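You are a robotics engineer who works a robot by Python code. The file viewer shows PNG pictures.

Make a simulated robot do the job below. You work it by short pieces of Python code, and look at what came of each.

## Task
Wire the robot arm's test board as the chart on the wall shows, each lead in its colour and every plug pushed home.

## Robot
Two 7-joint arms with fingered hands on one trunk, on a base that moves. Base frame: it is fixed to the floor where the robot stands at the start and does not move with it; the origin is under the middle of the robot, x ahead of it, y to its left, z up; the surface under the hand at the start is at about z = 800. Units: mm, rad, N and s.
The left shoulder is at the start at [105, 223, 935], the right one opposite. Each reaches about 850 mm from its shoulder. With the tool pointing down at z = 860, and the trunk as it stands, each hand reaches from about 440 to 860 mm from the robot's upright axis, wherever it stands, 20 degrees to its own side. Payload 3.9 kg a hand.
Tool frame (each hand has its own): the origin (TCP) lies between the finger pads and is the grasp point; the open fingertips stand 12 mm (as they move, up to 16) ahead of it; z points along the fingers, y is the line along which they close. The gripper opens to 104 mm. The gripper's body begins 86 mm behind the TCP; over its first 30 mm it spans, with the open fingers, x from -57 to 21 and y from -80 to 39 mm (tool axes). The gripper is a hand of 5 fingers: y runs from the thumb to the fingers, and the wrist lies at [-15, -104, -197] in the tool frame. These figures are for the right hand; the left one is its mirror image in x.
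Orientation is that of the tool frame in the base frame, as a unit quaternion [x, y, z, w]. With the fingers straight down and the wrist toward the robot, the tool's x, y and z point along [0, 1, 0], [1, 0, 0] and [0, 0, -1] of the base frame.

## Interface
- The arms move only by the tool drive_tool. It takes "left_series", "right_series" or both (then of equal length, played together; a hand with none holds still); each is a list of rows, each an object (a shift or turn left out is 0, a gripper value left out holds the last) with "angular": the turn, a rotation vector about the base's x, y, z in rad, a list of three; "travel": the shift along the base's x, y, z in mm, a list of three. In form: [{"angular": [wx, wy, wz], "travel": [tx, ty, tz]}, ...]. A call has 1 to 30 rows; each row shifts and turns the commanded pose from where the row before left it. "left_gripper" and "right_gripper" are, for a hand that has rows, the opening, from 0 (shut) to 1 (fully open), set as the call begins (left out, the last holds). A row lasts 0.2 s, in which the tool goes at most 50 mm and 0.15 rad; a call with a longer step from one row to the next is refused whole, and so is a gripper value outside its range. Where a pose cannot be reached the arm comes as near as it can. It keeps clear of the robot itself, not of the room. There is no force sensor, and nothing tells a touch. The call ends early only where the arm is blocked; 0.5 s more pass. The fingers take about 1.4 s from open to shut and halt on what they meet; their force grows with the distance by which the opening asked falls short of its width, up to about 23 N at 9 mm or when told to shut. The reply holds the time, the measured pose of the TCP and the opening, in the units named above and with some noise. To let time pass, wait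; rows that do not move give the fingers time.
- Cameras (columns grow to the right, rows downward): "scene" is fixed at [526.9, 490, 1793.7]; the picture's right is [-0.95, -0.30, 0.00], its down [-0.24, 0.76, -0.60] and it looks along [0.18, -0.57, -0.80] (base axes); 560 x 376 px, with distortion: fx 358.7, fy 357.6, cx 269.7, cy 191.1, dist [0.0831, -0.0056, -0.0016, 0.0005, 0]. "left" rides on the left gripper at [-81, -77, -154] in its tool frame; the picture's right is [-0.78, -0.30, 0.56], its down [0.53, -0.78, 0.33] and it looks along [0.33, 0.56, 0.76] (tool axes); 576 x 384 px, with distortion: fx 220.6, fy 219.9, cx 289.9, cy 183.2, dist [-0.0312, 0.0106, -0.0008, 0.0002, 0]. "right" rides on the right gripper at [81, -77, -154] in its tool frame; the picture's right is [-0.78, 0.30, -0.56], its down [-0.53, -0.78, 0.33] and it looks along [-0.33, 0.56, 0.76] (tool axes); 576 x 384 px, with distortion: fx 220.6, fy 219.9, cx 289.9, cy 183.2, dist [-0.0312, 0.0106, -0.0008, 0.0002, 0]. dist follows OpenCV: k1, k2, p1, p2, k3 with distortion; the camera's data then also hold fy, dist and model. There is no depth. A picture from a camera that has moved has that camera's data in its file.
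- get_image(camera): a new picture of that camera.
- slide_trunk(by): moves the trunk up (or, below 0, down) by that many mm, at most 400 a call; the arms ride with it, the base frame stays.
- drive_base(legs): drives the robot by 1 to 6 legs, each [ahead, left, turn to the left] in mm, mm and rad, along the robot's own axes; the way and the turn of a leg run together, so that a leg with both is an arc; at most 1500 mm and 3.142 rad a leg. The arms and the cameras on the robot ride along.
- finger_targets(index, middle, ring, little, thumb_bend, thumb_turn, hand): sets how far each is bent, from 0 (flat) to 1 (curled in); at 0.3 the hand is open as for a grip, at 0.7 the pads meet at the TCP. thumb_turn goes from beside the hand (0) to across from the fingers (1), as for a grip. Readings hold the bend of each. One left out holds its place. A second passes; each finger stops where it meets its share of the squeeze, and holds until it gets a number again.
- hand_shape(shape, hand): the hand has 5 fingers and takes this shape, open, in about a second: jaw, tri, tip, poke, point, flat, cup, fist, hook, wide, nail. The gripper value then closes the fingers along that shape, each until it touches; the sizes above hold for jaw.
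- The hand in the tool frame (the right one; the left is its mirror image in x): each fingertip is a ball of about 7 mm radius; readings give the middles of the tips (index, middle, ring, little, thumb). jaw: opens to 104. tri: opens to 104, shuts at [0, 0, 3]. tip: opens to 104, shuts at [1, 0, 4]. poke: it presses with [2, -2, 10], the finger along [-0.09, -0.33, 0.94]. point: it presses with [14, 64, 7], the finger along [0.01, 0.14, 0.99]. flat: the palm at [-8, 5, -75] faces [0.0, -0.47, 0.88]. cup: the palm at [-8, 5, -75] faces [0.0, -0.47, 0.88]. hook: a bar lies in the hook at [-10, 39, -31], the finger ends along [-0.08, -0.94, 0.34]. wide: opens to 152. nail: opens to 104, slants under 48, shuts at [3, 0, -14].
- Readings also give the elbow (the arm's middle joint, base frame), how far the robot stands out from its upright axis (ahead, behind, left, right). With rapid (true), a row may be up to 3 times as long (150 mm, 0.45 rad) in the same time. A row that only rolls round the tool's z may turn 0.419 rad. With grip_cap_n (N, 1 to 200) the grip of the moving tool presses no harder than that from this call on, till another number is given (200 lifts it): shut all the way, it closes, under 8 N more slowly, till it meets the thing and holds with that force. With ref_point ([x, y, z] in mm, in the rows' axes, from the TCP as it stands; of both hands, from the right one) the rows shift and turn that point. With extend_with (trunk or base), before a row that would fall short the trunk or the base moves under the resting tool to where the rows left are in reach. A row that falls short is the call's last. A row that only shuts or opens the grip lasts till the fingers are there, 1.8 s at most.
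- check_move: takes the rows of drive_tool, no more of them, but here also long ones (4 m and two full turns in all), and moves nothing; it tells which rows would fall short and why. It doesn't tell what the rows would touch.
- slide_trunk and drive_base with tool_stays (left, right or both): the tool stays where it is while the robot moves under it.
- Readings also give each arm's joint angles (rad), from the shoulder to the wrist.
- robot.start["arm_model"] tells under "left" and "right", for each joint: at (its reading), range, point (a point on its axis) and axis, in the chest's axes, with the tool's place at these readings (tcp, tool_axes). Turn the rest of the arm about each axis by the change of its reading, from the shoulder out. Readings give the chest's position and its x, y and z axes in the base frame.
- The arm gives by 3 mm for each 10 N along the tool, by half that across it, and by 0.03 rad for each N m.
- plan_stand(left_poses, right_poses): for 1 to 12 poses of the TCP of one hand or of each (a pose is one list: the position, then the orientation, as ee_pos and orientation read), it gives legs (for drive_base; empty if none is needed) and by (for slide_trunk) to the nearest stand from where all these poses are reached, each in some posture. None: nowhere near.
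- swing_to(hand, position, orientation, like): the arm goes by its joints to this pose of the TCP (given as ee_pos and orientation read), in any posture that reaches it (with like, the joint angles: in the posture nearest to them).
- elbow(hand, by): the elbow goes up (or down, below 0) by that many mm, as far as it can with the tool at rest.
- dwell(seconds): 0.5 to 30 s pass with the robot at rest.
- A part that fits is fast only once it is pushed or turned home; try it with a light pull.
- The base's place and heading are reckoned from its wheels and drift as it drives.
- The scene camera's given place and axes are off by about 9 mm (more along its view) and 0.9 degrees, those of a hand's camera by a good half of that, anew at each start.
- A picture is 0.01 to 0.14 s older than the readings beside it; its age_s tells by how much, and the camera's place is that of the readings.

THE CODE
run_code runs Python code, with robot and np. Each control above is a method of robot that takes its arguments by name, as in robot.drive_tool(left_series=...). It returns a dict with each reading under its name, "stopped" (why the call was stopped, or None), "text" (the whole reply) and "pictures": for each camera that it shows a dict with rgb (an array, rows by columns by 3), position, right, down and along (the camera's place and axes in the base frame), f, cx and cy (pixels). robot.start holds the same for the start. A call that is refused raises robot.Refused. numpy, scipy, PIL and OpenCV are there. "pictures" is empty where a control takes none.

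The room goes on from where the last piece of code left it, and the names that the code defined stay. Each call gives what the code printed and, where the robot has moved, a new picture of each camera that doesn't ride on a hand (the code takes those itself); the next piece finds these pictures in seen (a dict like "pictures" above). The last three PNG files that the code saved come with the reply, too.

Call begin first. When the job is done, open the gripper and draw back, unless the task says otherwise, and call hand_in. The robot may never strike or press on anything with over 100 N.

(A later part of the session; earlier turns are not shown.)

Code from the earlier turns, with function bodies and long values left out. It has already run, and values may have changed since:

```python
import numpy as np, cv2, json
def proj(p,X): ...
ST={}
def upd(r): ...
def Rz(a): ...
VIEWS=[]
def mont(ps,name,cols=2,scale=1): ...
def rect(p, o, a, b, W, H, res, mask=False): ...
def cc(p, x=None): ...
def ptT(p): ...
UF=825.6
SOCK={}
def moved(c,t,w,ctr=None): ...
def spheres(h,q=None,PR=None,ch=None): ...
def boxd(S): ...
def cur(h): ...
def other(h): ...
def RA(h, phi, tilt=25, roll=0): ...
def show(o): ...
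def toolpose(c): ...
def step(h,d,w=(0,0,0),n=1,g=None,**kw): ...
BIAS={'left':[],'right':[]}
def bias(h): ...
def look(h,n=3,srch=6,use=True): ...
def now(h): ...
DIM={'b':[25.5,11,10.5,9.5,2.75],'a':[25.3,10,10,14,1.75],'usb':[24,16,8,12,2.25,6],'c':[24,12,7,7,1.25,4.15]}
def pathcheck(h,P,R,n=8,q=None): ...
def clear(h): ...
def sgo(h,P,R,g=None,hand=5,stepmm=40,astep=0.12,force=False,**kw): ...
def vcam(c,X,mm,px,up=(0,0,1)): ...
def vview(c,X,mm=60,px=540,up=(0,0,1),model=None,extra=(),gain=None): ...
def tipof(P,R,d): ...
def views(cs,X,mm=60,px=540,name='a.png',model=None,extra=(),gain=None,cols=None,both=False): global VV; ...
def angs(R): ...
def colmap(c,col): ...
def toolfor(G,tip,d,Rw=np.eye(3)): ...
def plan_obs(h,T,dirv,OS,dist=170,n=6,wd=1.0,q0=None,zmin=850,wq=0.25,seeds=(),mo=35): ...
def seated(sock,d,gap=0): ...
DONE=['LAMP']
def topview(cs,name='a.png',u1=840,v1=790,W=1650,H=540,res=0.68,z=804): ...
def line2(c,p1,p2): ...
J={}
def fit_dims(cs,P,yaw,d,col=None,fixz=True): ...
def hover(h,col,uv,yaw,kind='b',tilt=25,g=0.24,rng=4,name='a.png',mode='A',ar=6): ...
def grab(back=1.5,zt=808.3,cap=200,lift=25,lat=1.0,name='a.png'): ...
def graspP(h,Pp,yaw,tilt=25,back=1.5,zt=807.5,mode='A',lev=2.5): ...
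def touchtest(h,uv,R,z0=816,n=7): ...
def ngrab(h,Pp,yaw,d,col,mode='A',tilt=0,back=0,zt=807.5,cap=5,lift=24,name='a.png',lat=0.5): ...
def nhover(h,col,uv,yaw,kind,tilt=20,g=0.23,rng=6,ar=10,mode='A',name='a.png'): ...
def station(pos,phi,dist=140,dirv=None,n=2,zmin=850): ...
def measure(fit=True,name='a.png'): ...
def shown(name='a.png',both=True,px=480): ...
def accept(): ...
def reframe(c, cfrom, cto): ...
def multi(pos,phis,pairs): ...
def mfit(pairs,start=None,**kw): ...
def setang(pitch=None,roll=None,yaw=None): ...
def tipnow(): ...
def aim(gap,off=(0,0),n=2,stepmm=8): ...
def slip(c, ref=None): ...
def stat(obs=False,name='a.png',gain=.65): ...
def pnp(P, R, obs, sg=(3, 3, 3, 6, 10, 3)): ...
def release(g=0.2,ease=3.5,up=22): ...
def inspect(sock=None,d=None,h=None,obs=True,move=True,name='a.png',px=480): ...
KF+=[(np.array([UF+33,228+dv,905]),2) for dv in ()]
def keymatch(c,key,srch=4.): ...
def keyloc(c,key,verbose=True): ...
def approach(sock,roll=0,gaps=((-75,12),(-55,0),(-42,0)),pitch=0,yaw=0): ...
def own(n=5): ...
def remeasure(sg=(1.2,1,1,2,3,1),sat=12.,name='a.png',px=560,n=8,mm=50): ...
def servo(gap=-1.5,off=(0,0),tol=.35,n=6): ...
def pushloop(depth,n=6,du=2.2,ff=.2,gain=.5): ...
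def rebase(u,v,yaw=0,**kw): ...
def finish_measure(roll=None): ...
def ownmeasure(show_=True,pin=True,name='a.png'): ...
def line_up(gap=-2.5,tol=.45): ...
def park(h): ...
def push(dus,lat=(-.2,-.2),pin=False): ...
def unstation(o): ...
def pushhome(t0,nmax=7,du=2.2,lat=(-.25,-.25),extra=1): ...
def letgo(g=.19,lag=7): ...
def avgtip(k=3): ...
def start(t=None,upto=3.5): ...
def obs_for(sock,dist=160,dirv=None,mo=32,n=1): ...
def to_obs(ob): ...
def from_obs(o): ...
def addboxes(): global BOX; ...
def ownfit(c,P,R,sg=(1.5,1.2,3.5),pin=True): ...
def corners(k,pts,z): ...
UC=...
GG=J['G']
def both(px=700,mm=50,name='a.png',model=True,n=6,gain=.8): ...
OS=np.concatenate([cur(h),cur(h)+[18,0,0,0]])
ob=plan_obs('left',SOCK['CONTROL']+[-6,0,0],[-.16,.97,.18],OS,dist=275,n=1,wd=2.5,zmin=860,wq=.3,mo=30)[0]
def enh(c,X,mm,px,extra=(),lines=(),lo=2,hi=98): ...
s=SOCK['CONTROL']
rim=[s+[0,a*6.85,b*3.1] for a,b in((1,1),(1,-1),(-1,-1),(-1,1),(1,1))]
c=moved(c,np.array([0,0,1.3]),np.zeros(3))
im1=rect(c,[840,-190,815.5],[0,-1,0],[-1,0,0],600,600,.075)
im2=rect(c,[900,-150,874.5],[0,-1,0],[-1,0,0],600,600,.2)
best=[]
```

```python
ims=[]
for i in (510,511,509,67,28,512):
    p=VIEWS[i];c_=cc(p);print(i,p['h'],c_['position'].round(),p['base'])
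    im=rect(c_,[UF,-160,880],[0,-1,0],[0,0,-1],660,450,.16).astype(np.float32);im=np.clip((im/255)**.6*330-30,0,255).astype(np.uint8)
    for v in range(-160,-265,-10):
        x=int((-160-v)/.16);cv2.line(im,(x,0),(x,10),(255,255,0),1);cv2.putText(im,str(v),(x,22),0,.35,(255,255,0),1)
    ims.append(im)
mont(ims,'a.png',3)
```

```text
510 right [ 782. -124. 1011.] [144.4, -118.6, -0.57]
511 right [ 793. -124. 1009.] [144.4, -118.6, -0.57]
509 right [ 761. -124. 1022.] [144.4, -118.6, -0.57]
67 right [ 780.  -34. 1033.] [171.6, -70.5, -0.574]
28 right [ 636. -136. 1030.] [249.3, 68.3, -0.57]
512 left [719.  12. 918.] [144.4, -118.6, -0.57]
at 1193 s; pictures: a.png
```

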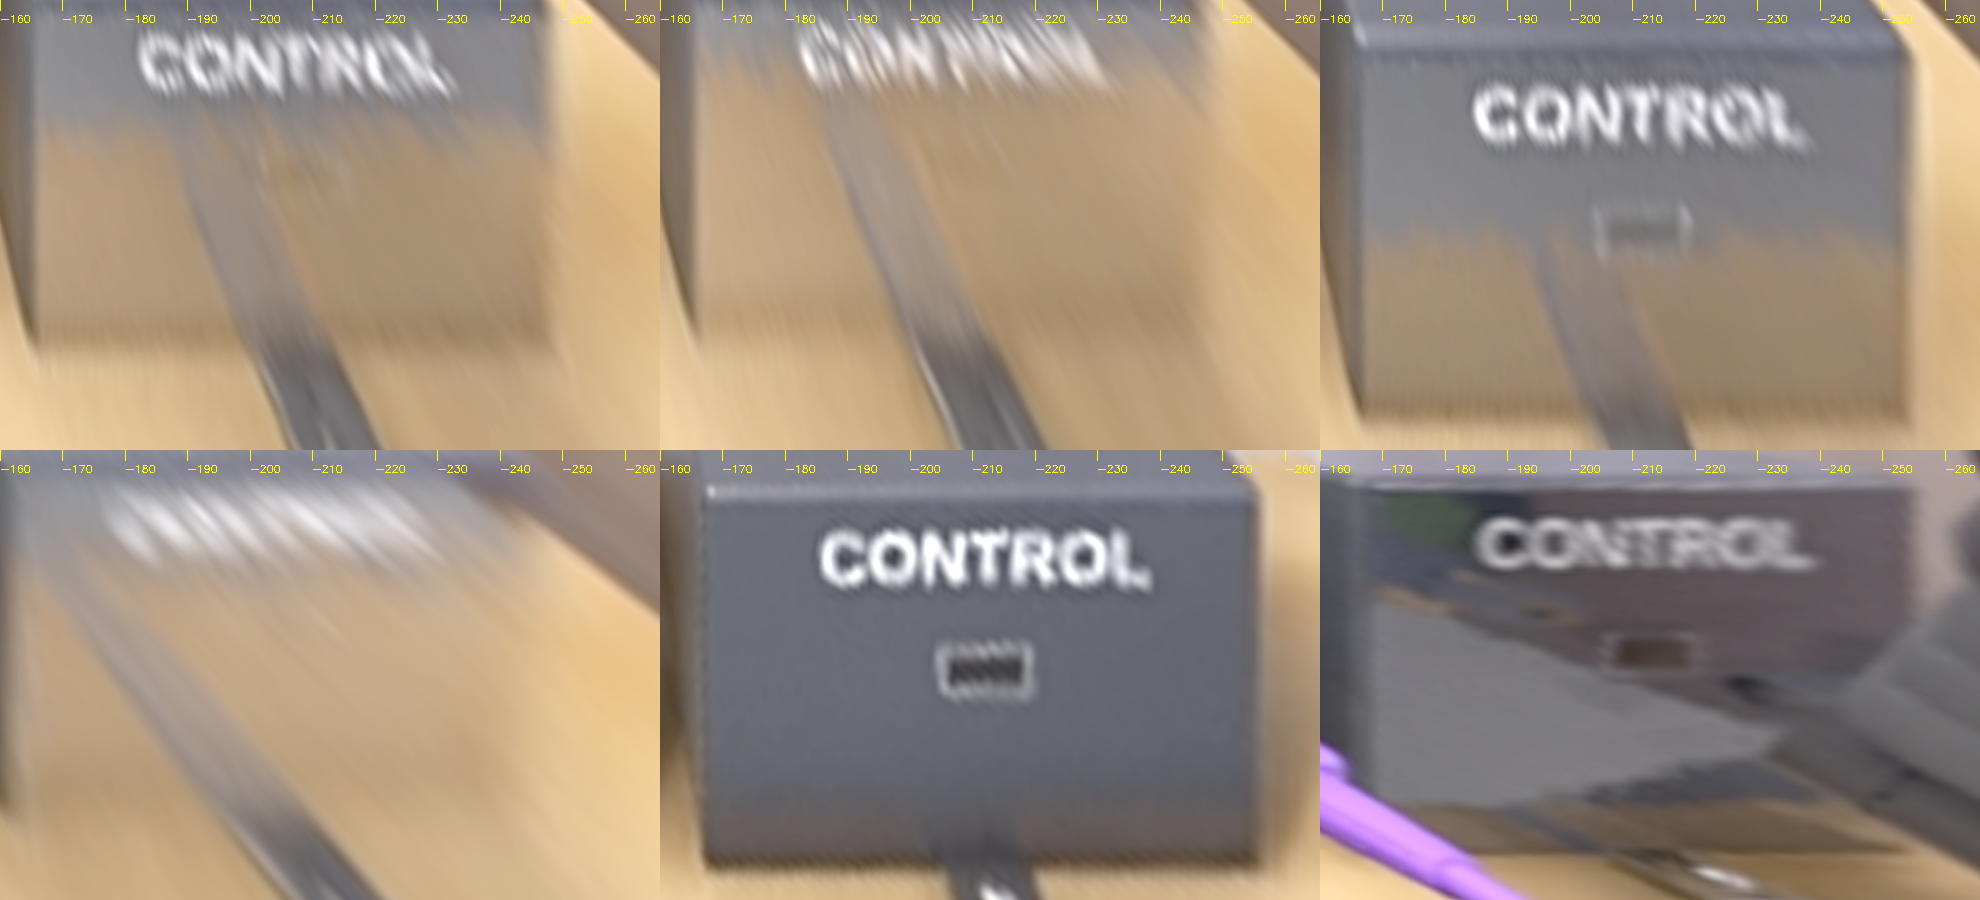

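```python
def setkey(dt):
    c=J['cH'];q=moved(c,np.array(dt,float),np.zeros(3));q['Pt'],q['Rt']=toolpose(q);J['key']=q;h=J['h'];b=bias(h)+dt;BIAS[h][:]=[b]*3
KF[-1]=(np.array([819,-208.,815.3]),1);KF[-2]=(np.array([846,-256.,874.5]),0)
setkey([0,-1.75,1.0])
both()
def nudge(tgt,n=3,**kw):
    e=SOCK[J['sock']]+tgt-tipof(J['Pf'],J['Rf'],J['d']);step(J['h'],e*[1,.9,.9],n=n);upd(robot.dwell(seconds=.5));both(**kw)
nudge([-1.8,0,0],n=4)
```

```text
keyloc 7 shift [ 0. -0.  0.] res [0. 0.]
matches 14 0 tip-sock [-7.89 -0.79  1.06] [0.  0.3 0.2] w 9.4 tips u [-31.8 -32.9]
keyloc 7 shift [-0.6   1.28  0.27] res [0.02 0.08]
matches 14 0 tip-sock [-1.97 -0.02  0.33] [-0.1  0.3  0.1] w 9.4 tips u [-25.9 -27. ]
at 1194 s; pictures: scene, a.png
```

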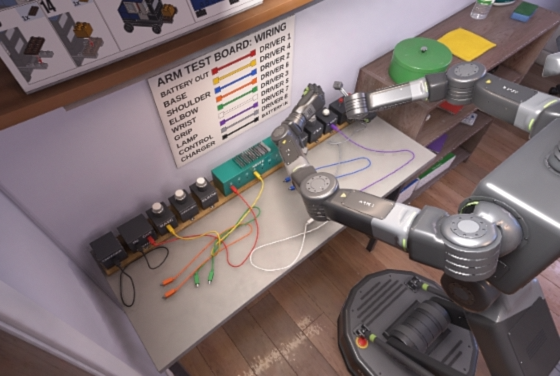

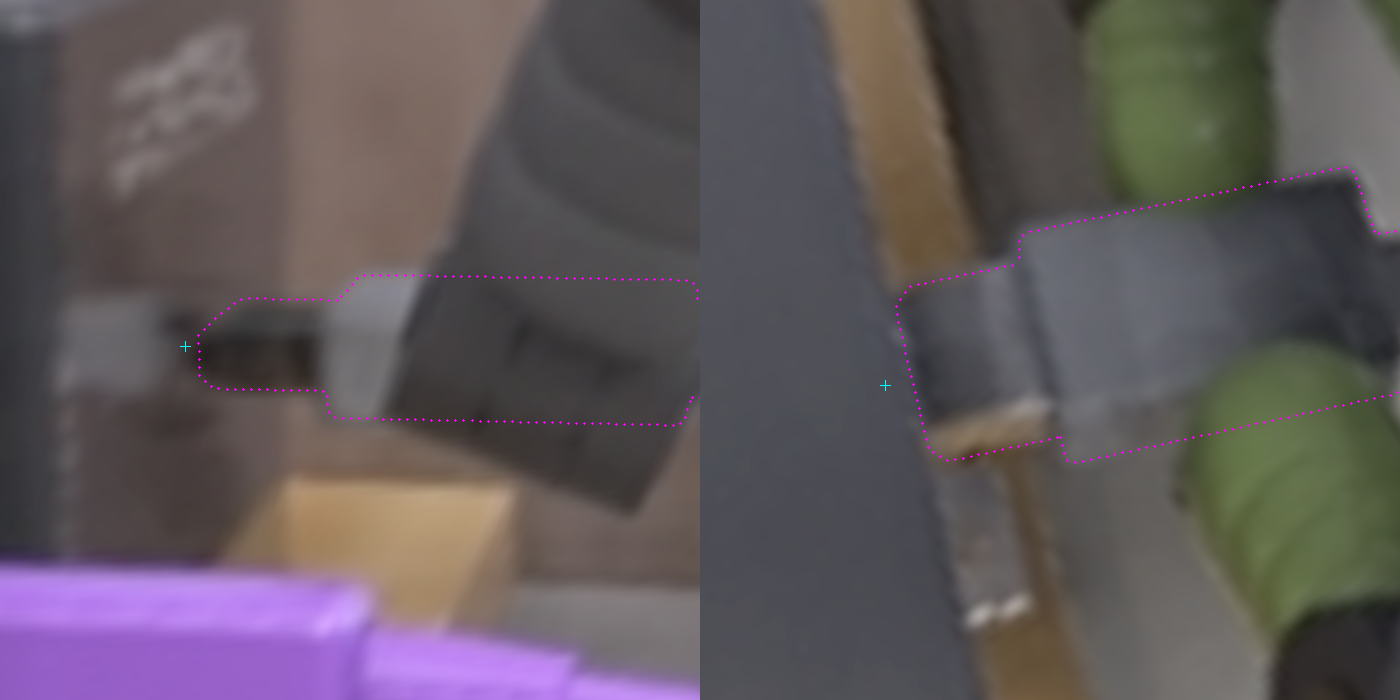

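```python
def gpush(dus,lat=(0,0),**kw):
    h=J['h'];sg=1 if h=='left' else -1
    for du in dus:
        step(h,[du,sg*lat[0],lat[1]],n=3);upd(robot.dwell(seconds=.5));both(**kw)
gpush([2,2,2.2])
```

```text
keyloc 7 shift [ 0.07  0.97 -0.53] res [0.04 0.1 ]
matches 14 0 tip-sock [ 0.72 -0.24  0.62] [0.1 0.4 0.2] w 9.4 tips u [-23.2 -24.3]
keyloc 7 shift [ 2.72 -0.11 -0.11] res [0.04 0.08]
matches 14 0 tip-sock [4.35 0.07 1.2 ] [0.  0.4 0.3] w 9.0 tips u [-18.4 -20.3]
keyloc 6 shift [ 1.72  0.79 -0.59] res [0.03 0.12]
matches 13 0 tip-sock [6.44 0.93 0.94] [0.1 0.2 0.2] w 8.9 tips u [-17.6 -18.4]
at 1199 s; pictures: scene, a.png
```

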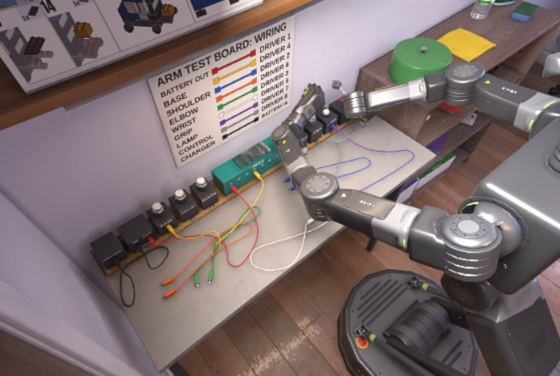

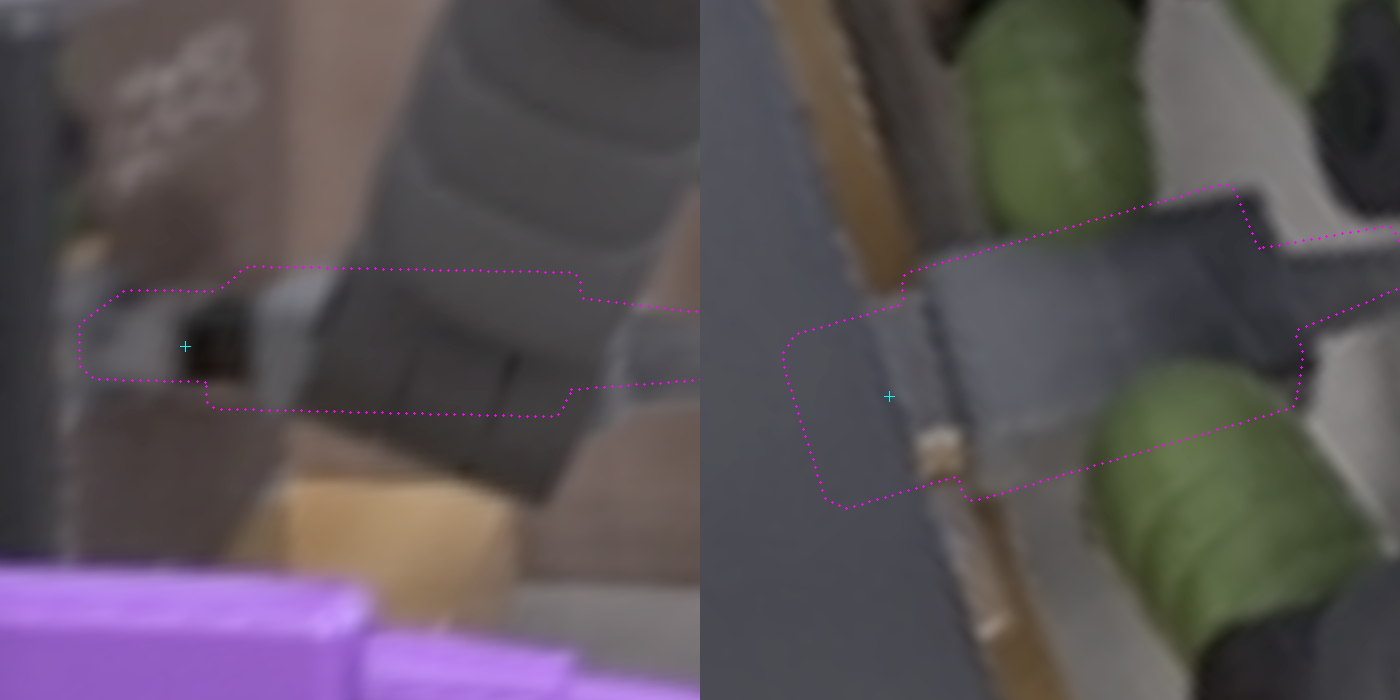

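```python
gpush([2.2,2.2,2.2],lat=(-.2,-.2),model=False)
```

```text
keyloc 6 shift [1.47 0.55 0.51] res [0.02 0.15]
matches 14 0 tip-sock [7.47 0.68 0.38] [0.  0.4 0.1] w 8.9 tips u [-16.6 -18.9]
keyloc 5 shift [-0.    0.3   0.82] res [0.07 0.13]
matches 11 0 tip-sock [ 8.28  0.9  -0.03] [0.1 0.4 0.2] w 9.0 tips u [-15.7 -18.1]
keyloc 5 shift [-0.   -0.46  0.28] res [0.05 0.11]
matches 11 0 tip-sock [8.84 1.09 0.2 ] [-0.1  0.5  0.2] w 8.5 tips u [-15.2 -17.5]
at 1203 s; pictures: scene, a.png
```

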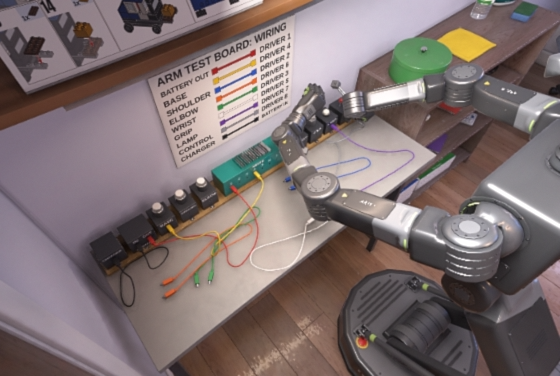

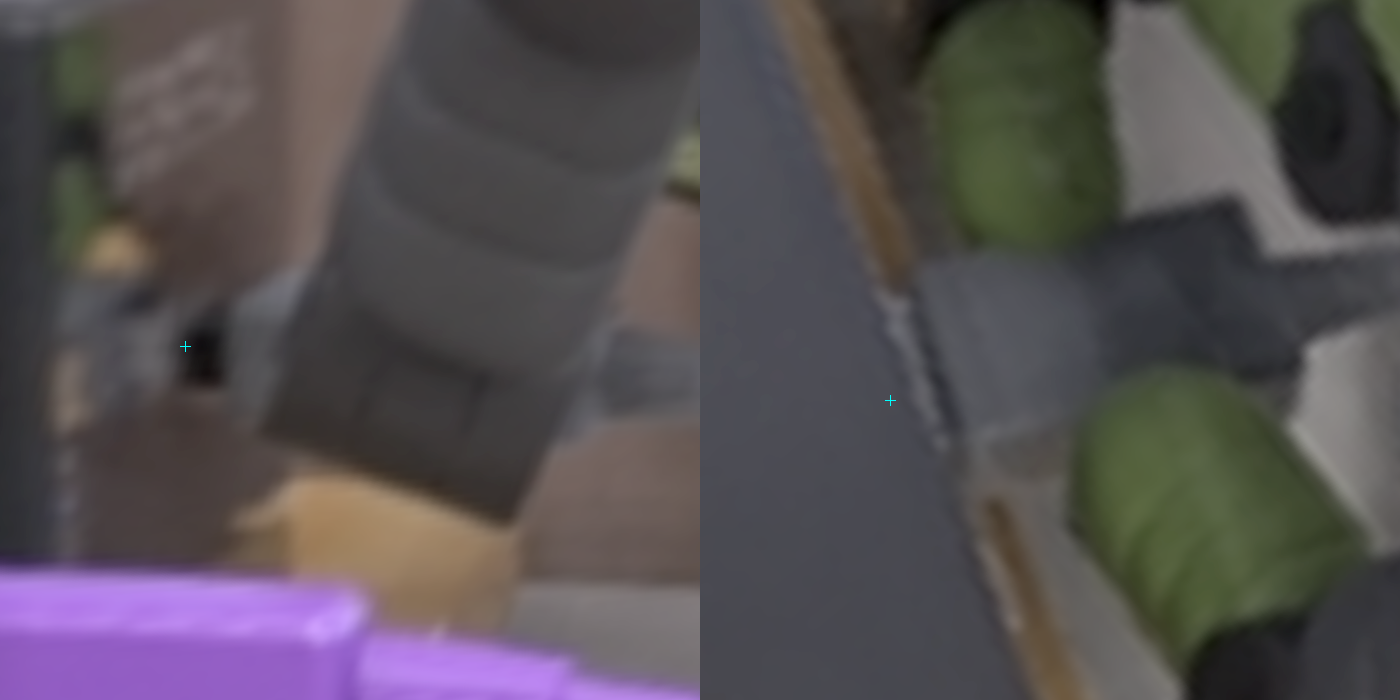

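```python
gpush([2.2,2.2],lat=(-.2,-.2),model=False)
```

```text
keyloc 4 shift [-0.   -0.48 -0.67] res [0.06 0.11]
matches 13 0 tip-sock [12.84  0.79  0.16] [-0.1  0.4  0.1] w 8.5 tips u [-11.2 -13.5]
keyloc 4 shift [-0.    0.39  0.2 ] res [0.04 0.09]
matches 12 0 tip-sock [13.57  0.14 -0.31] [-0.   0.4  0.1] w 8.6 tips u [-10.5 -12.9]
at 1206 s; pictures: scene, a.png
```

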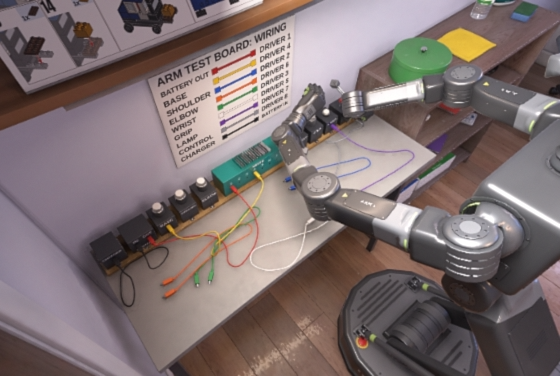

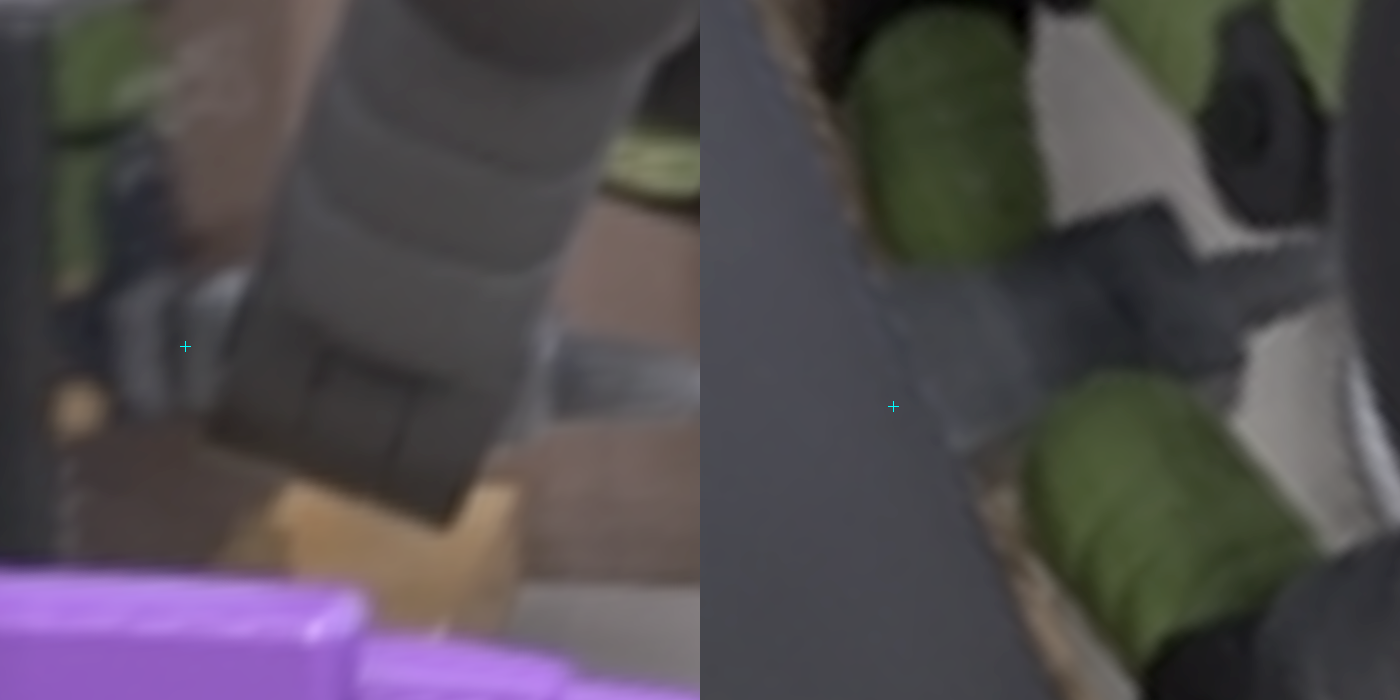

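```python
step('right',[-2.2,-.4,.4],n=2);step('right',[-2.2,0,0],n=2);step('right',[0,0,0],g=.28);upd(robot.dwell(seconds=.5));step('right',[-6,0,22],n=4)
cs=inspect(obs=True)
```

```text
[14, 0]
at 1211 s; pictures: scene, a.png
```

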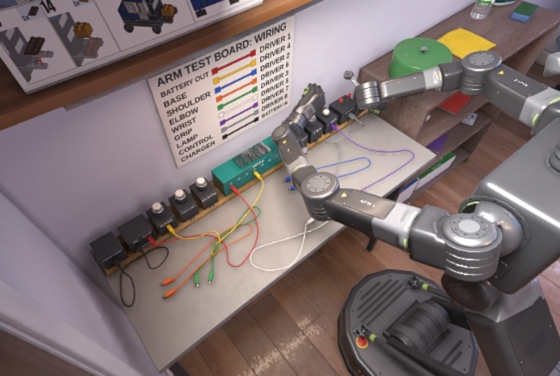

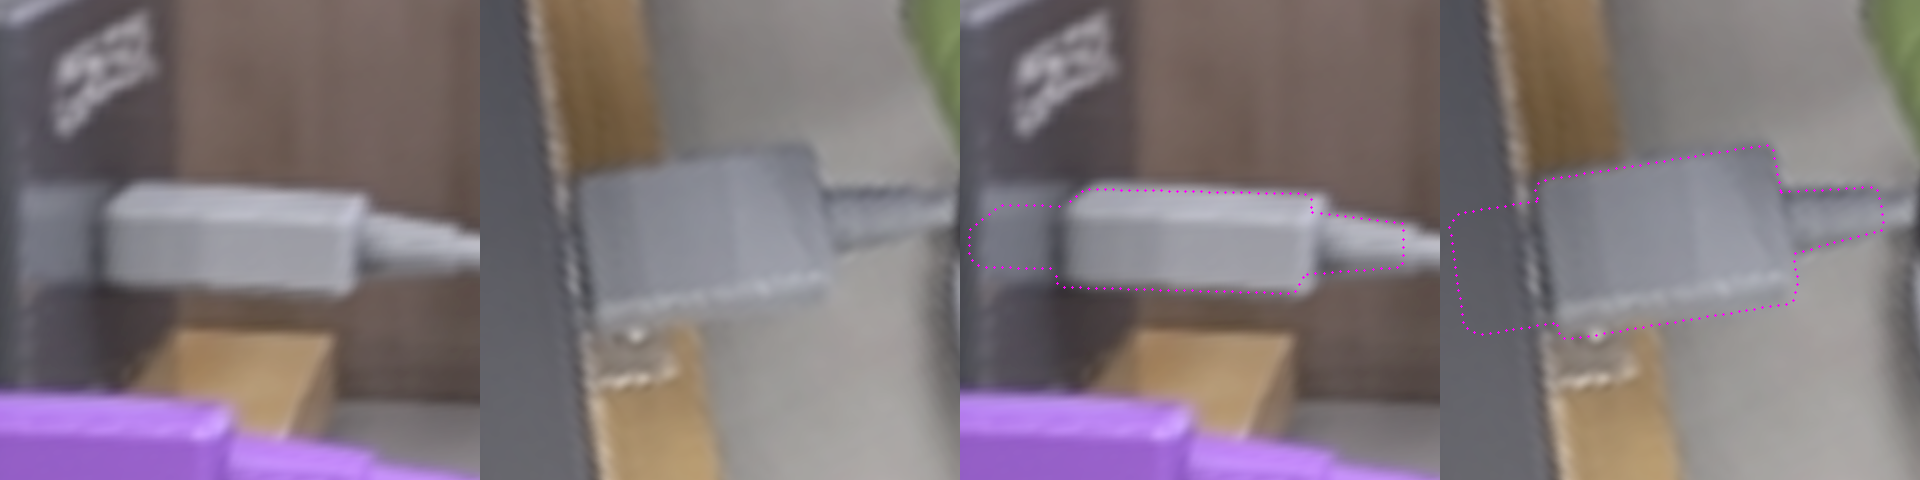

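```python
DONE.append('CONTROL');addboxes()
p,R=now('left');sgo('left',p+[-50,110,15],R);sgo('left',[670,200,980],RA('left',-90,28))
p,R=now('right');sgo('right',[720,-230,950],R);sgo('right',[660,-170,960],RA('right',90,28))
rebase(187,100)
cL=look('left',4);cR=look('right',4)
topview([cL,cR],v1=350,W=1500,H=800,res=.42);
```

```text
left -> [ 832.   60. 1012.] clear [ 73. 129. 134.] q [ 1.23  0.64 -1.45  1.14  0.34  0.85 -0.08]
left -> [670. 200. 979.] clear [156. 206. 260.] q [ 0.73  1.   -0.49  2.03  1.14 -1.21  0.9 ]
right -> [ 719. -230.  950.] clear [105. 173. 234.] q [ 1.63  0.5  -1.7   1.69  1.02 -1.99  2.78]
right -> [ 661. -169.  959.] clear [147. 181. 320.] q [ 1.69  1.07 -1.78  2.1   1.04 -0.76  1.44]
reloc [67, 57] shift [ 0.611 -2.351] mrad 2.2 med 0.04
base [187.927 103.101  -0.013]
clear [151.  98. 320.] [151. 238. 320.]
at 1228 s; pictures: scene, a.png
```

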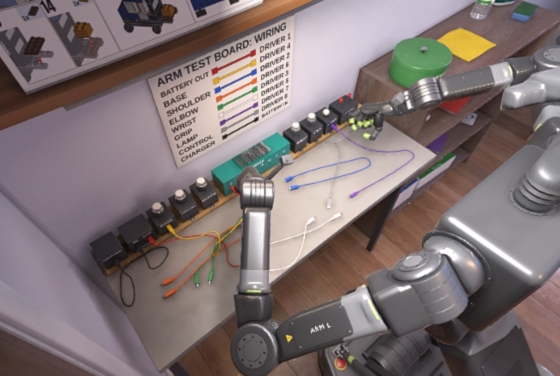

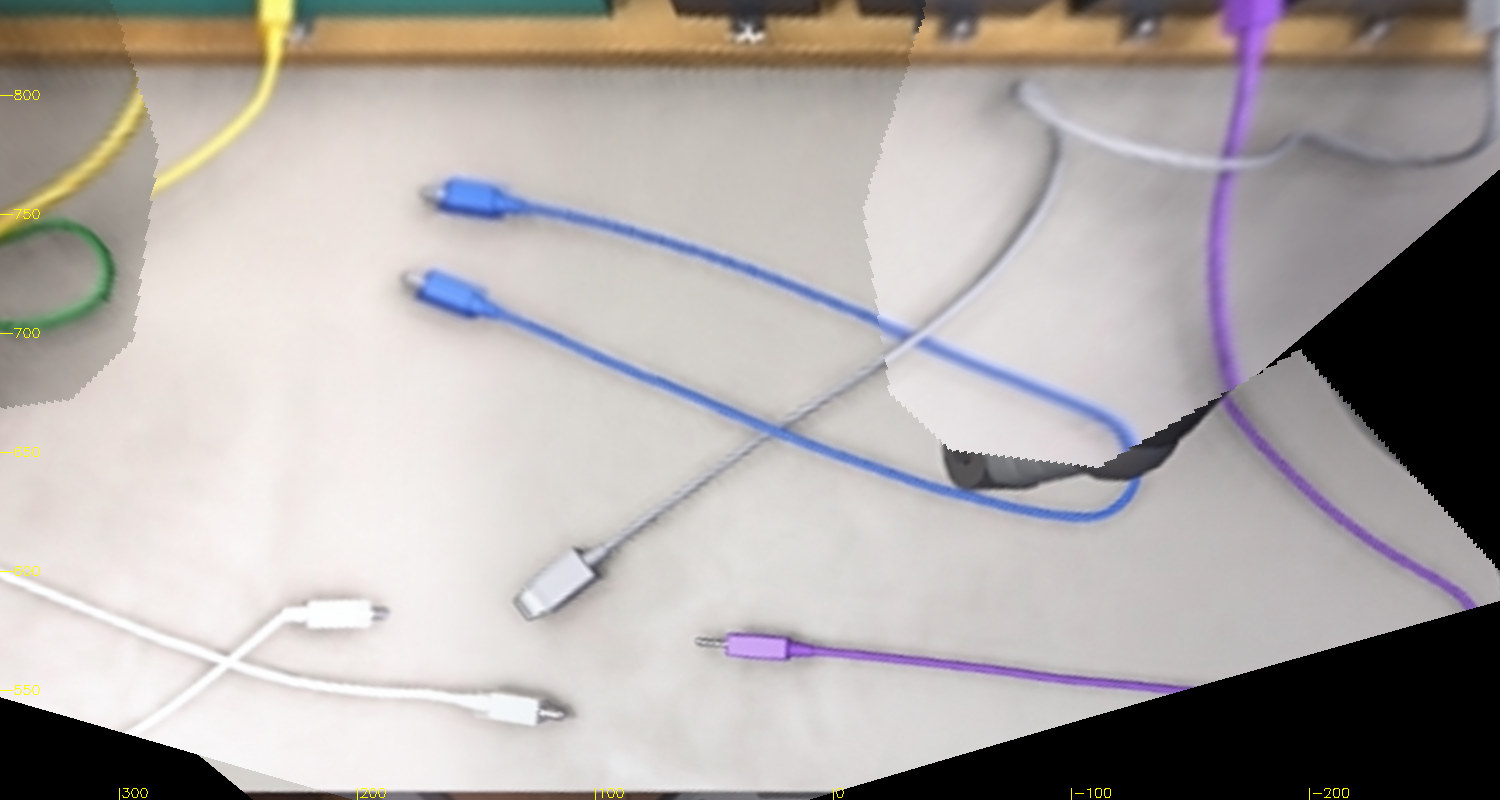

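```python
sgo('left',[670,420,980],RA('left',-80,28))
nhover('right','grey',(598,113),124,'usb',tilt=18,g=.26,rng=3,ar=4)
views(J['cs'],[598,113,804],mm=56,px=800)
```

```text
left -> [670. 422. 979.] clear [164.  61. 409.] q [ 0.51  1.23 -0.31  1.97  1.25 -1.06  0.85]
right -> [629.  68. 865.] clear [ 56. 206. 332.] q [ 1.6   0.7  -1.92  1.92  1.1  -0.57  0.98]
plug [598.5 114.6] yaw 128.3 score 0.36
matches 35 27 bias [ 0.1 -0.2 -1. ] clear [ 13. 176. 315.]
at 1234 s; pictures: scene, a.png
```

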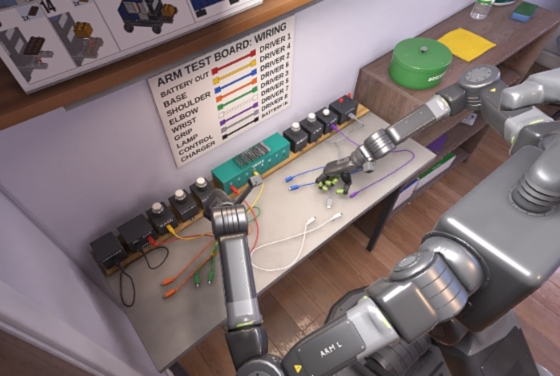

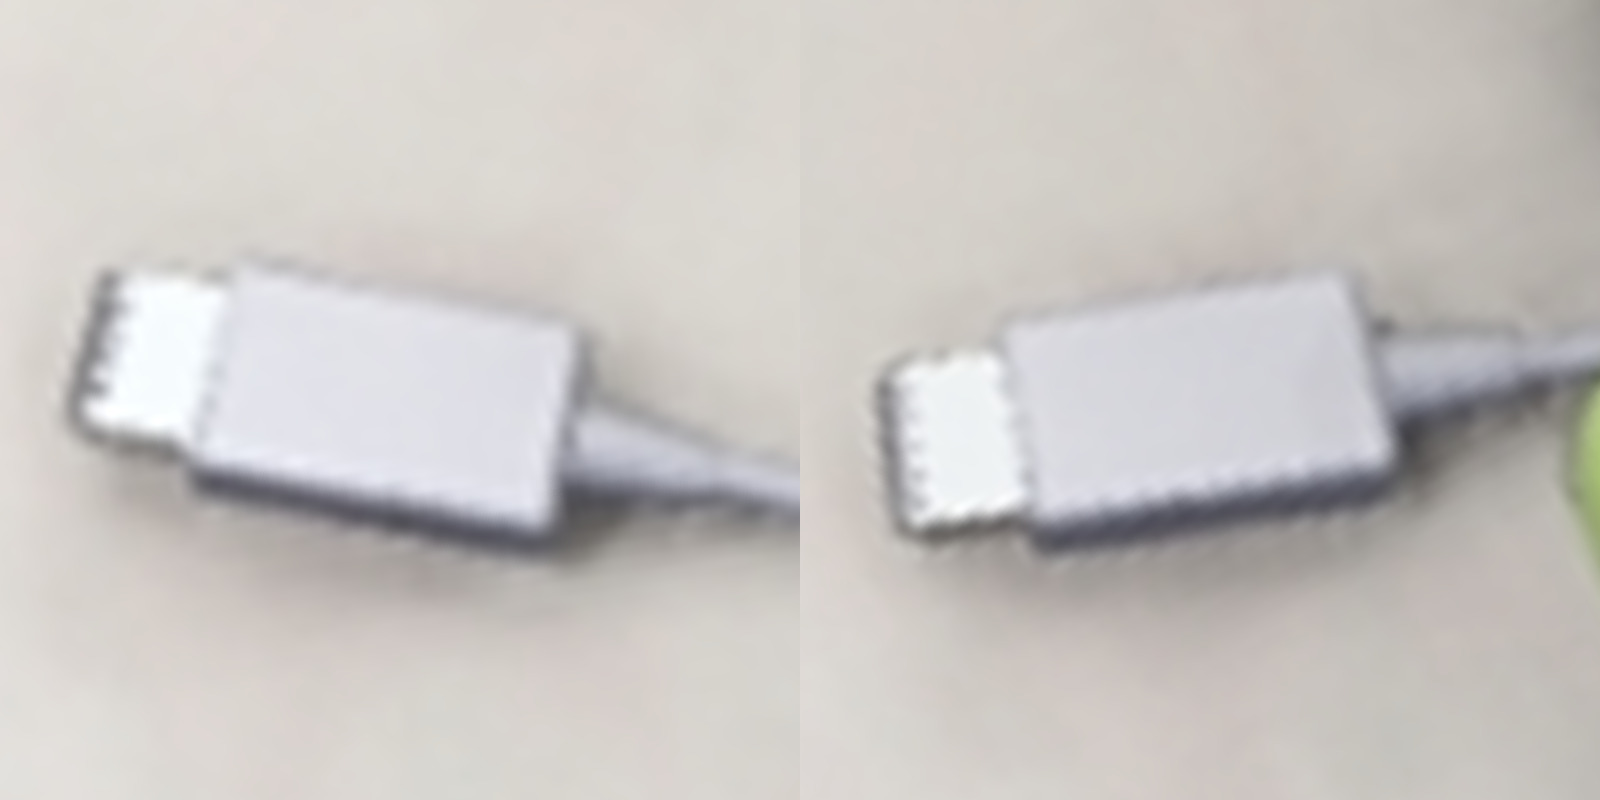

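```python
def frompts(Xs):
    P=np.mean([X.mean(0) for X in Xs],0);a=np.mean([(X[0]+X[3]-X[1]-X[2])/2+ (Rz(90)@(X[0]+X[1]-X[2]-X[3])/2)*.4*np.sign(np.cross(X[0]+X[1]-X[2]-X[3],X[0]+X[3]-X[1]-X[2])[2]) for X in Xs],0)
    y=np.degrees(np.arctan2(a[1],a[0]));print(P.round(1),round(y,1));return P,y
P_,y_=frompts([corners(0,[(235,258),(585,322),(553,532),(192,462)],807.6),corners(1,[(1000,322),(1352,262),(1398,465),(1033,522)],807.6)])
P_[2]=804
ngrab('right',P_,y_,DIM['usb'],'grey',tilt=18,back=2.4,zt=807.5)
h='right'
for cap in (12,200):
    step(h,[0,0,0],g=0,grip_cap_n=cap);upd(robot.dwell(seconds=1));print(ST[h+'_width'],ST[h+'_fingertips'][0],ST[h+'_fingertips'][4])
```

```text
[[595.5 127.6 807.6]
 [610.6 107.9 807.6]
 [598.7  98.1 807.6]
 [583.5 118.1 807.6]]
[[595.5 127.3 807.6]
 [610.9 107.7 807.6]
 [598.7  98.2 807.6]
 [583.6 118.2 807.6]]
[597.1 112.9 807.6] 127.7
tips [[616.3, 123.8, 808.9], [582.9, 99.7, 808.0]]
width 11.4 [2.7, 11.8, -13.0] [2.7, -14.4, -14.8]
width 10.6 [2.7, 11.8, -13.0] [2.7, -14.4, -14.8]
10.2 [2.7, 11.8, -13.0] [2.7, -14.4, -14.8]
9.1 [2.7, 11.8, -13.0] [2.7, -14.4, -14.8]
at 1243 s; pictures: scene, a.png
```

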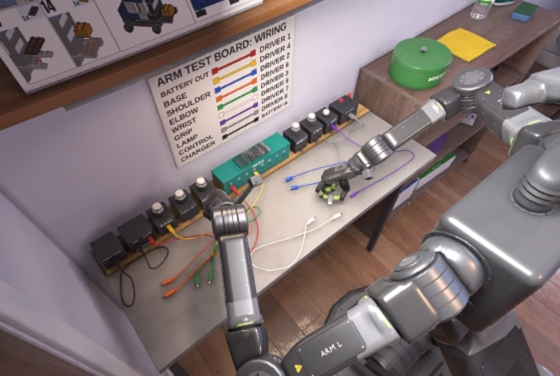

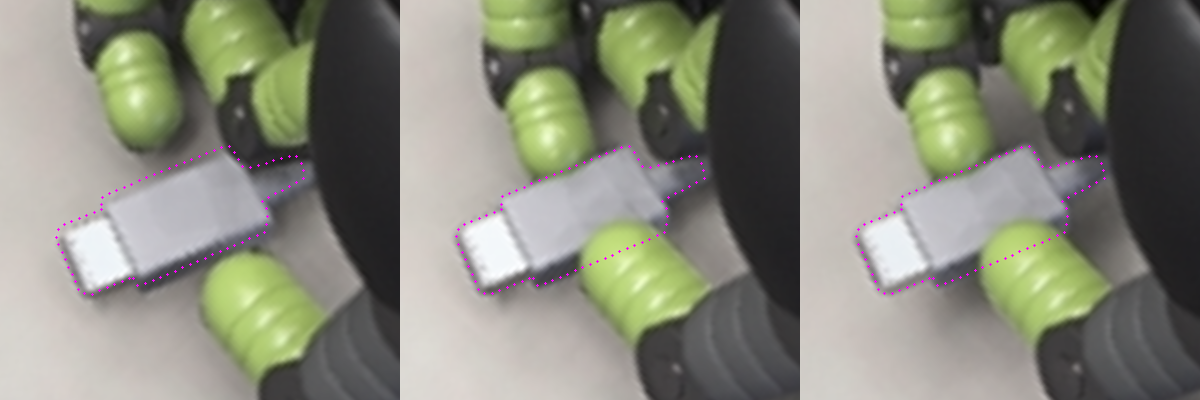

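```python
step('right',[0,0,25],n=3)
station((650,60,885),85,zmin=865)
views([J['cO'],J['cH']],J['Pf']+J['Rf']@[5,0,0],mm=42,px=900,cols=2)
```

```text
right -> [650.  59. 874.] clear [ 65. 181. 278.] q [ 1.42  0.64 -1.7   2.06  0.62 -1.19  1.83]
cost 0.1 D 140 env 45 oth 110 q [ 0.58  0.55 -0.76  1.74  0.38 -0.39  0.13] P [766. 163. 883.] cam [581. 187. 924.] uv [460.  68.]
left -> [765. 163. 883.] clear [ 47.  95. 111.] q [ 0.61  0.59 -0.82  1.75  0.31 -0.37  0.25]
matches 57 11 width 8.9
fit6 d [ 0.7  1.2 -0.9 -0.3 -1.1 -3.1] scores [0.404 0.404 0.403]
tip [648.84  80.76 883.97] [84.8 -0.8 -3. ]
at 1252 s; pictures: scene, a.png
```

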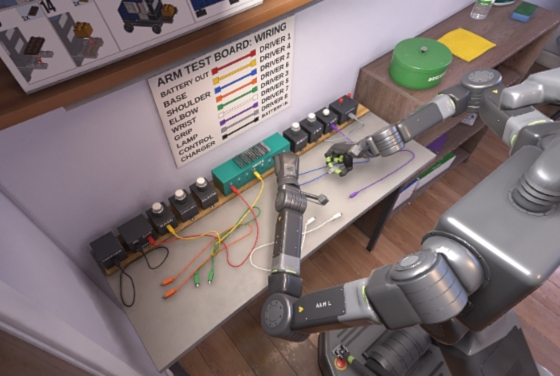

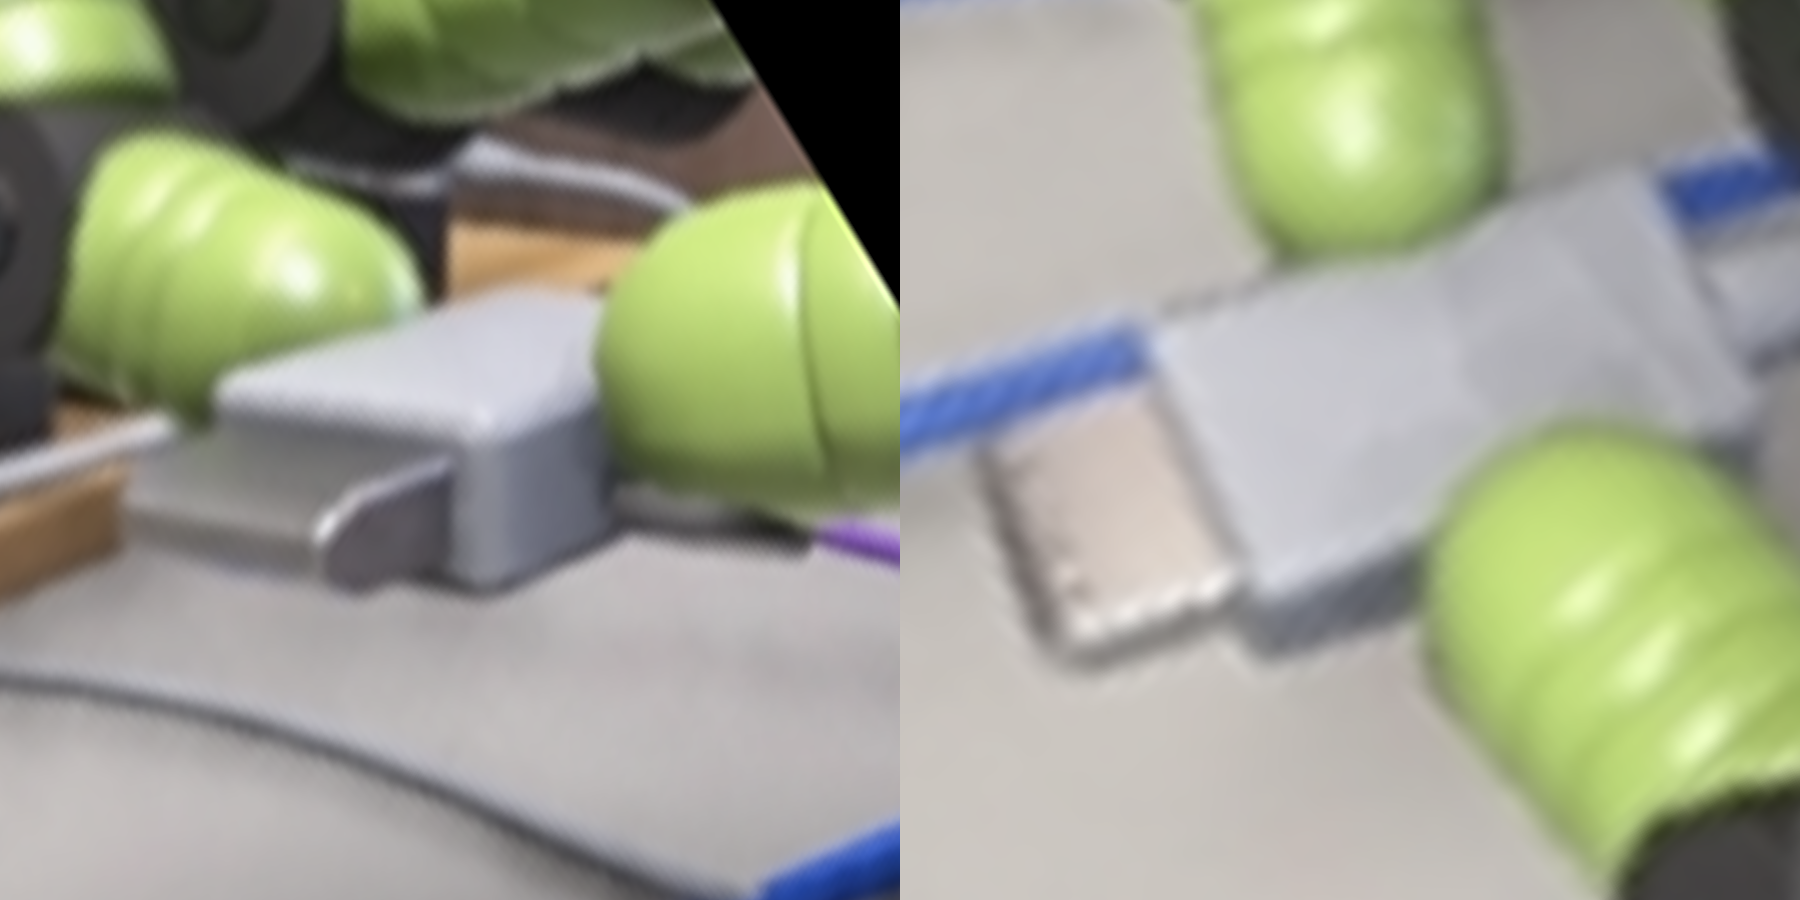

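```python
obs=[(0,UC['ftp'],(480,425)),(0,UC['ftm'],(222,388)),(0,UC['fbp'],(484,583)),(0,UC['rtm'],(520,290)),(0,UC['sp'],(320,555)),(0,UC['sm'],(125,520)),
(1,UC['ftm'],(1150,335)),(1,UC['ftp'],(1262,588)),(1,UC['fbp'],(1270,652)),(1,UC['rtp'],(1758,405)),(1,UC['rtm'],(1638,175)),(1,UC['sp'],(1065,662)),(1,UC['sm'],(975,450))]
J['Pf'],J['Rf']=pnp(J['Pf'],J['Rf'],obs,sg=(5,5,5,10,10,10));print(angs(J['Rf']),tipof(J['Pf'],J['Rf'],J['d']));shown(both=False,px=700);accept()
print(tipof(*J['G'],J['d']),tipof(*GG,J['d']),angs(GG[1].T@J['G'][1]))
p,R=now('left');sgo('left',[730,230,970],R);sgo('left',[680,240,980],RA('left',-80,28));print(ptT(ST['left_elbow']))
upd(robot.elbow(hand='left',by=-140));print(ptT(ST['left_elbow']),clear('left'))
S=cur('left');S[:,1]+=190;print(boxd(S).min(1).round())
```

```text
pnp [-0.5 -0.5 -0.1 -0.3  1.7  5.2] res px [  8.  -2.   0.   2.  11.   3.  -5.   3.   3.   0.  -3.   3.   3. -15.  -2.  -1.  -3.   5.   4.  11.   2. -16. -16.  -6.   1.   7.]
[84.5  0.9  2.2] [649.408  80.25  883.3  ]
[23.896 -1.651 -2.21 ] [24.832 -1.778 -2.74 ] [-1.4 -0.5 -1.2]
left -> [729. 231. 970.] clear [112. 119. 120.] q [ 0.68  0.89 -0.78  2.02  0.5  -0.45  0.32]
left -> [680. 240. 981.] clear [145. 131. 119.] q [ 0.75  0.65 -0.51  2.12  0.73 -1.51  1.17]
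[398.385 515.359 969.8  ]
[396.509 383.519 896.3  ] [145.  73. 119.]
[157. 154. 161. 175. 189. 171. 185. 212. 226. 166. 170. 176. 164. 166. 170. 200. 193. 216. 254. 221. 223. 257. 194. 170. 148. 110.  73. 140. 163.]
at 1259 s; pictures: scene, a.png
```

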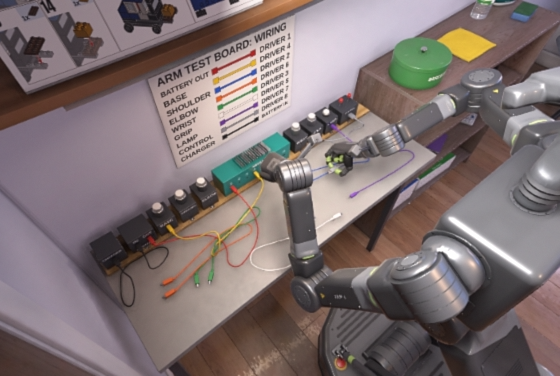

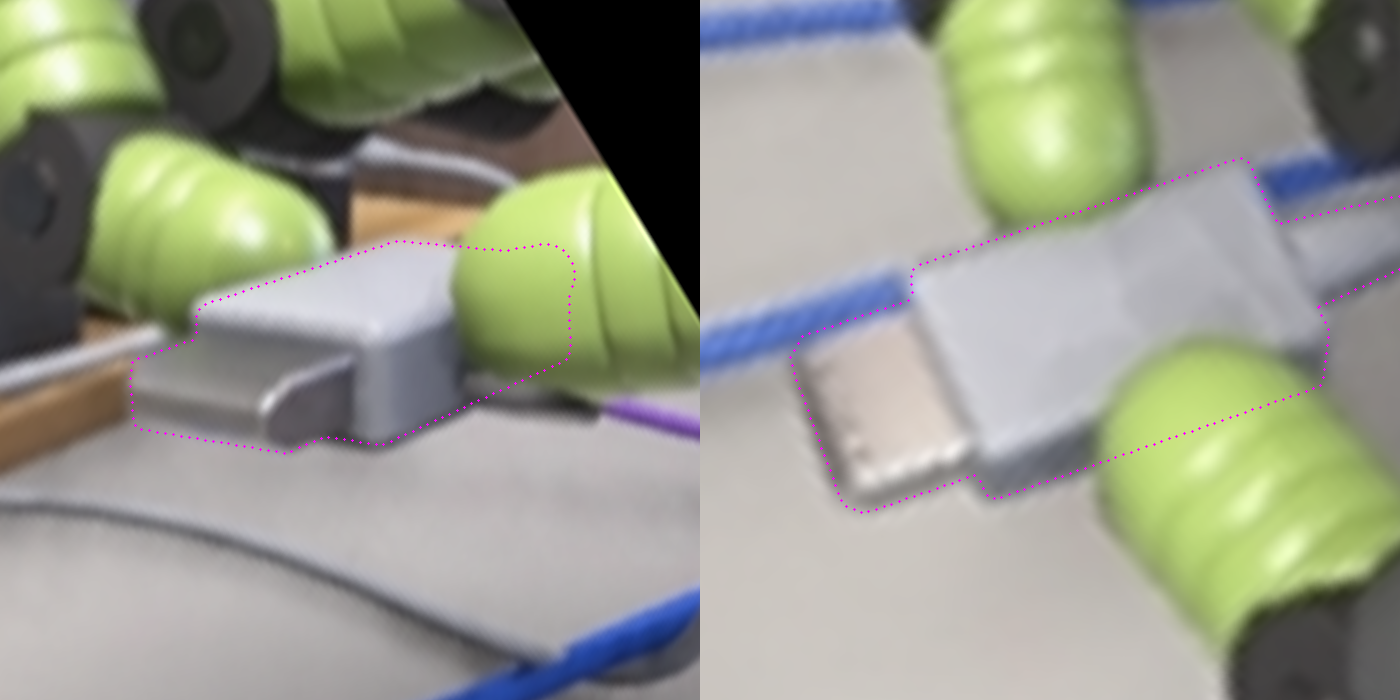

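```python
G=J['G'];R=Rz(55)@G[1].T;sgo('right',np.array([680,80,885])-R@G[0],R,stepmm=15,astep=.1)
rebase(187,300,tool_stays='right');print(now('right')[0],ST['right_width'])
def obs2(sock,dist,dv,mo=30,wd=2.5,q0=(1.1,0.2,-1.2,0.8,0.3,0.7,-0.06),n=2):
    h=J['h'];o=other(h);OS=[]
    for gp in (-10,12):
        P,R=toolfor(J['G'],SOCK[sock]+[gp,0,0],J['d']);pc=pathcheck(h,P,R);OS.append(spheres(h,pc['q']))
    print('holder',{k:np.round(v,2) for k,v in pc.items()})
    r=plan_obs(o,SOCK[sock]+[-6,0,0],dv,np.concatenate(OS),dist=dist,n=n,wd=wd,q0=q0,zmin=860,wq=.3,mo=mo)
    for x in r[:2]: show(x)
    return r[0]
ob=obs2('D8',270,[-.2,.96,.2])
```

```text
right -> [681.  81. 876.] clear [ 67. 200.  71.] q [ 1.35  0.36 -1.63  1.88  0.56 -1.64  2.24]
reloc [66, 32] shift [-1.663 -4.387] mrad -3.9 med 0.04
reloc [66, 31] shift [-0.016 -0.077] mrad 0.2 med 0.04
base [188.492 296.543  -0.458]
clear [157.  76. 239.] [ 66. 215. 239.]
[679.604  76.72  874.605] 8.7
holder {'ik': np.float64(0.0), 'hand': np.float64(1.42), 'arm': np.float64(137.34), 'oth': np.float64(149.18), 'q': array([ 1.33,  0.2 , -1.55,  1.  ,  0.68, -1.71,  2.49])}
cost 0.2 D 282 env 30 oth 30 q [ 1.16  0.28 -1.23  0.78  0.14  0.81  0.02] P [ 883.  279. 1000.] cam [758. 385. 903.] uv [515.  60.]
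cost 2.1 D 310 env 29 oth 28 q [ 0.96  0.23 -0.74  1.05  1.76 -0.61 -2.49] P [887. 284. 942.] cam [755. 415. 898.] uv [318.  60.]
at 1266 s; pictures: scene
```

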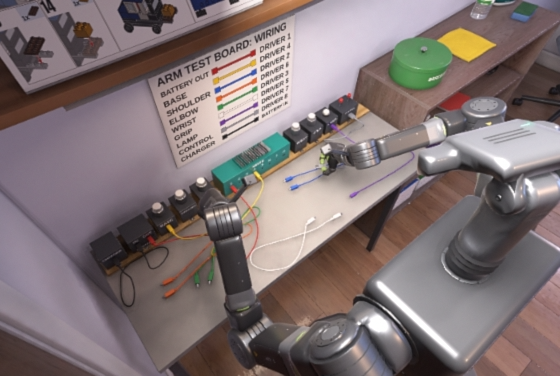

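```python
approach('D8',gaps=((-90,12),(-70,0),(-55,0)))
to_obs(ob)
aim(-8);both()
```

```text
right -> [713. 116. 849.] clear [ 40. 183. 143.] q [ 1.26  0.42 -1.51  1.58  0.68 -2.    2.72]
gap -90 matches 13 bias [ 1.5  0.9 -0.6]
gap -70 matches 12 bias [ 1.6  1.1 -0.5]
gap -55 matches 10 bias [ 1.8  0.5 -0.9]
Traceback (most recent call last):
  File "code186", line 2, in <module>
    to_obs(ob)
    ~~~~~~^^^^
  File "code143", line 3, in to_obs
    sgo(o,ob['P']+[-30,sg*110,30],ob['R']);sgo(o,ob['P'],ob['R']);upd(robot.dwell(seconds=.5))
    ~~~^^^^^^^^^^^^^^^^^^^^^^^^^^^^^^^^^^^
  File "code32", line 15, in sgo
    if not force and (pc['hand']<hand or pc['arm']<5 or pc['oth']<10): raise RuntimeError('path %s %s'%(h,pc))
                                                                       ^^^^^^^^^^^^^^^^^^^^^^^^^^^^^^^^^^^^^^^
RuntimeError: path left {'ik': np.float64(0.019121515464624483), 'hand': np.float64(61.58308652011078), 'arm': np.float64(-51.60624429663176), 'oth': np.float64(138.32303871944188), 'q': array([ 1.214,  0.627, -1.372,  1.082,  0.325,  0.834,  0.015])}
at 1271 s; pictures: scene
```

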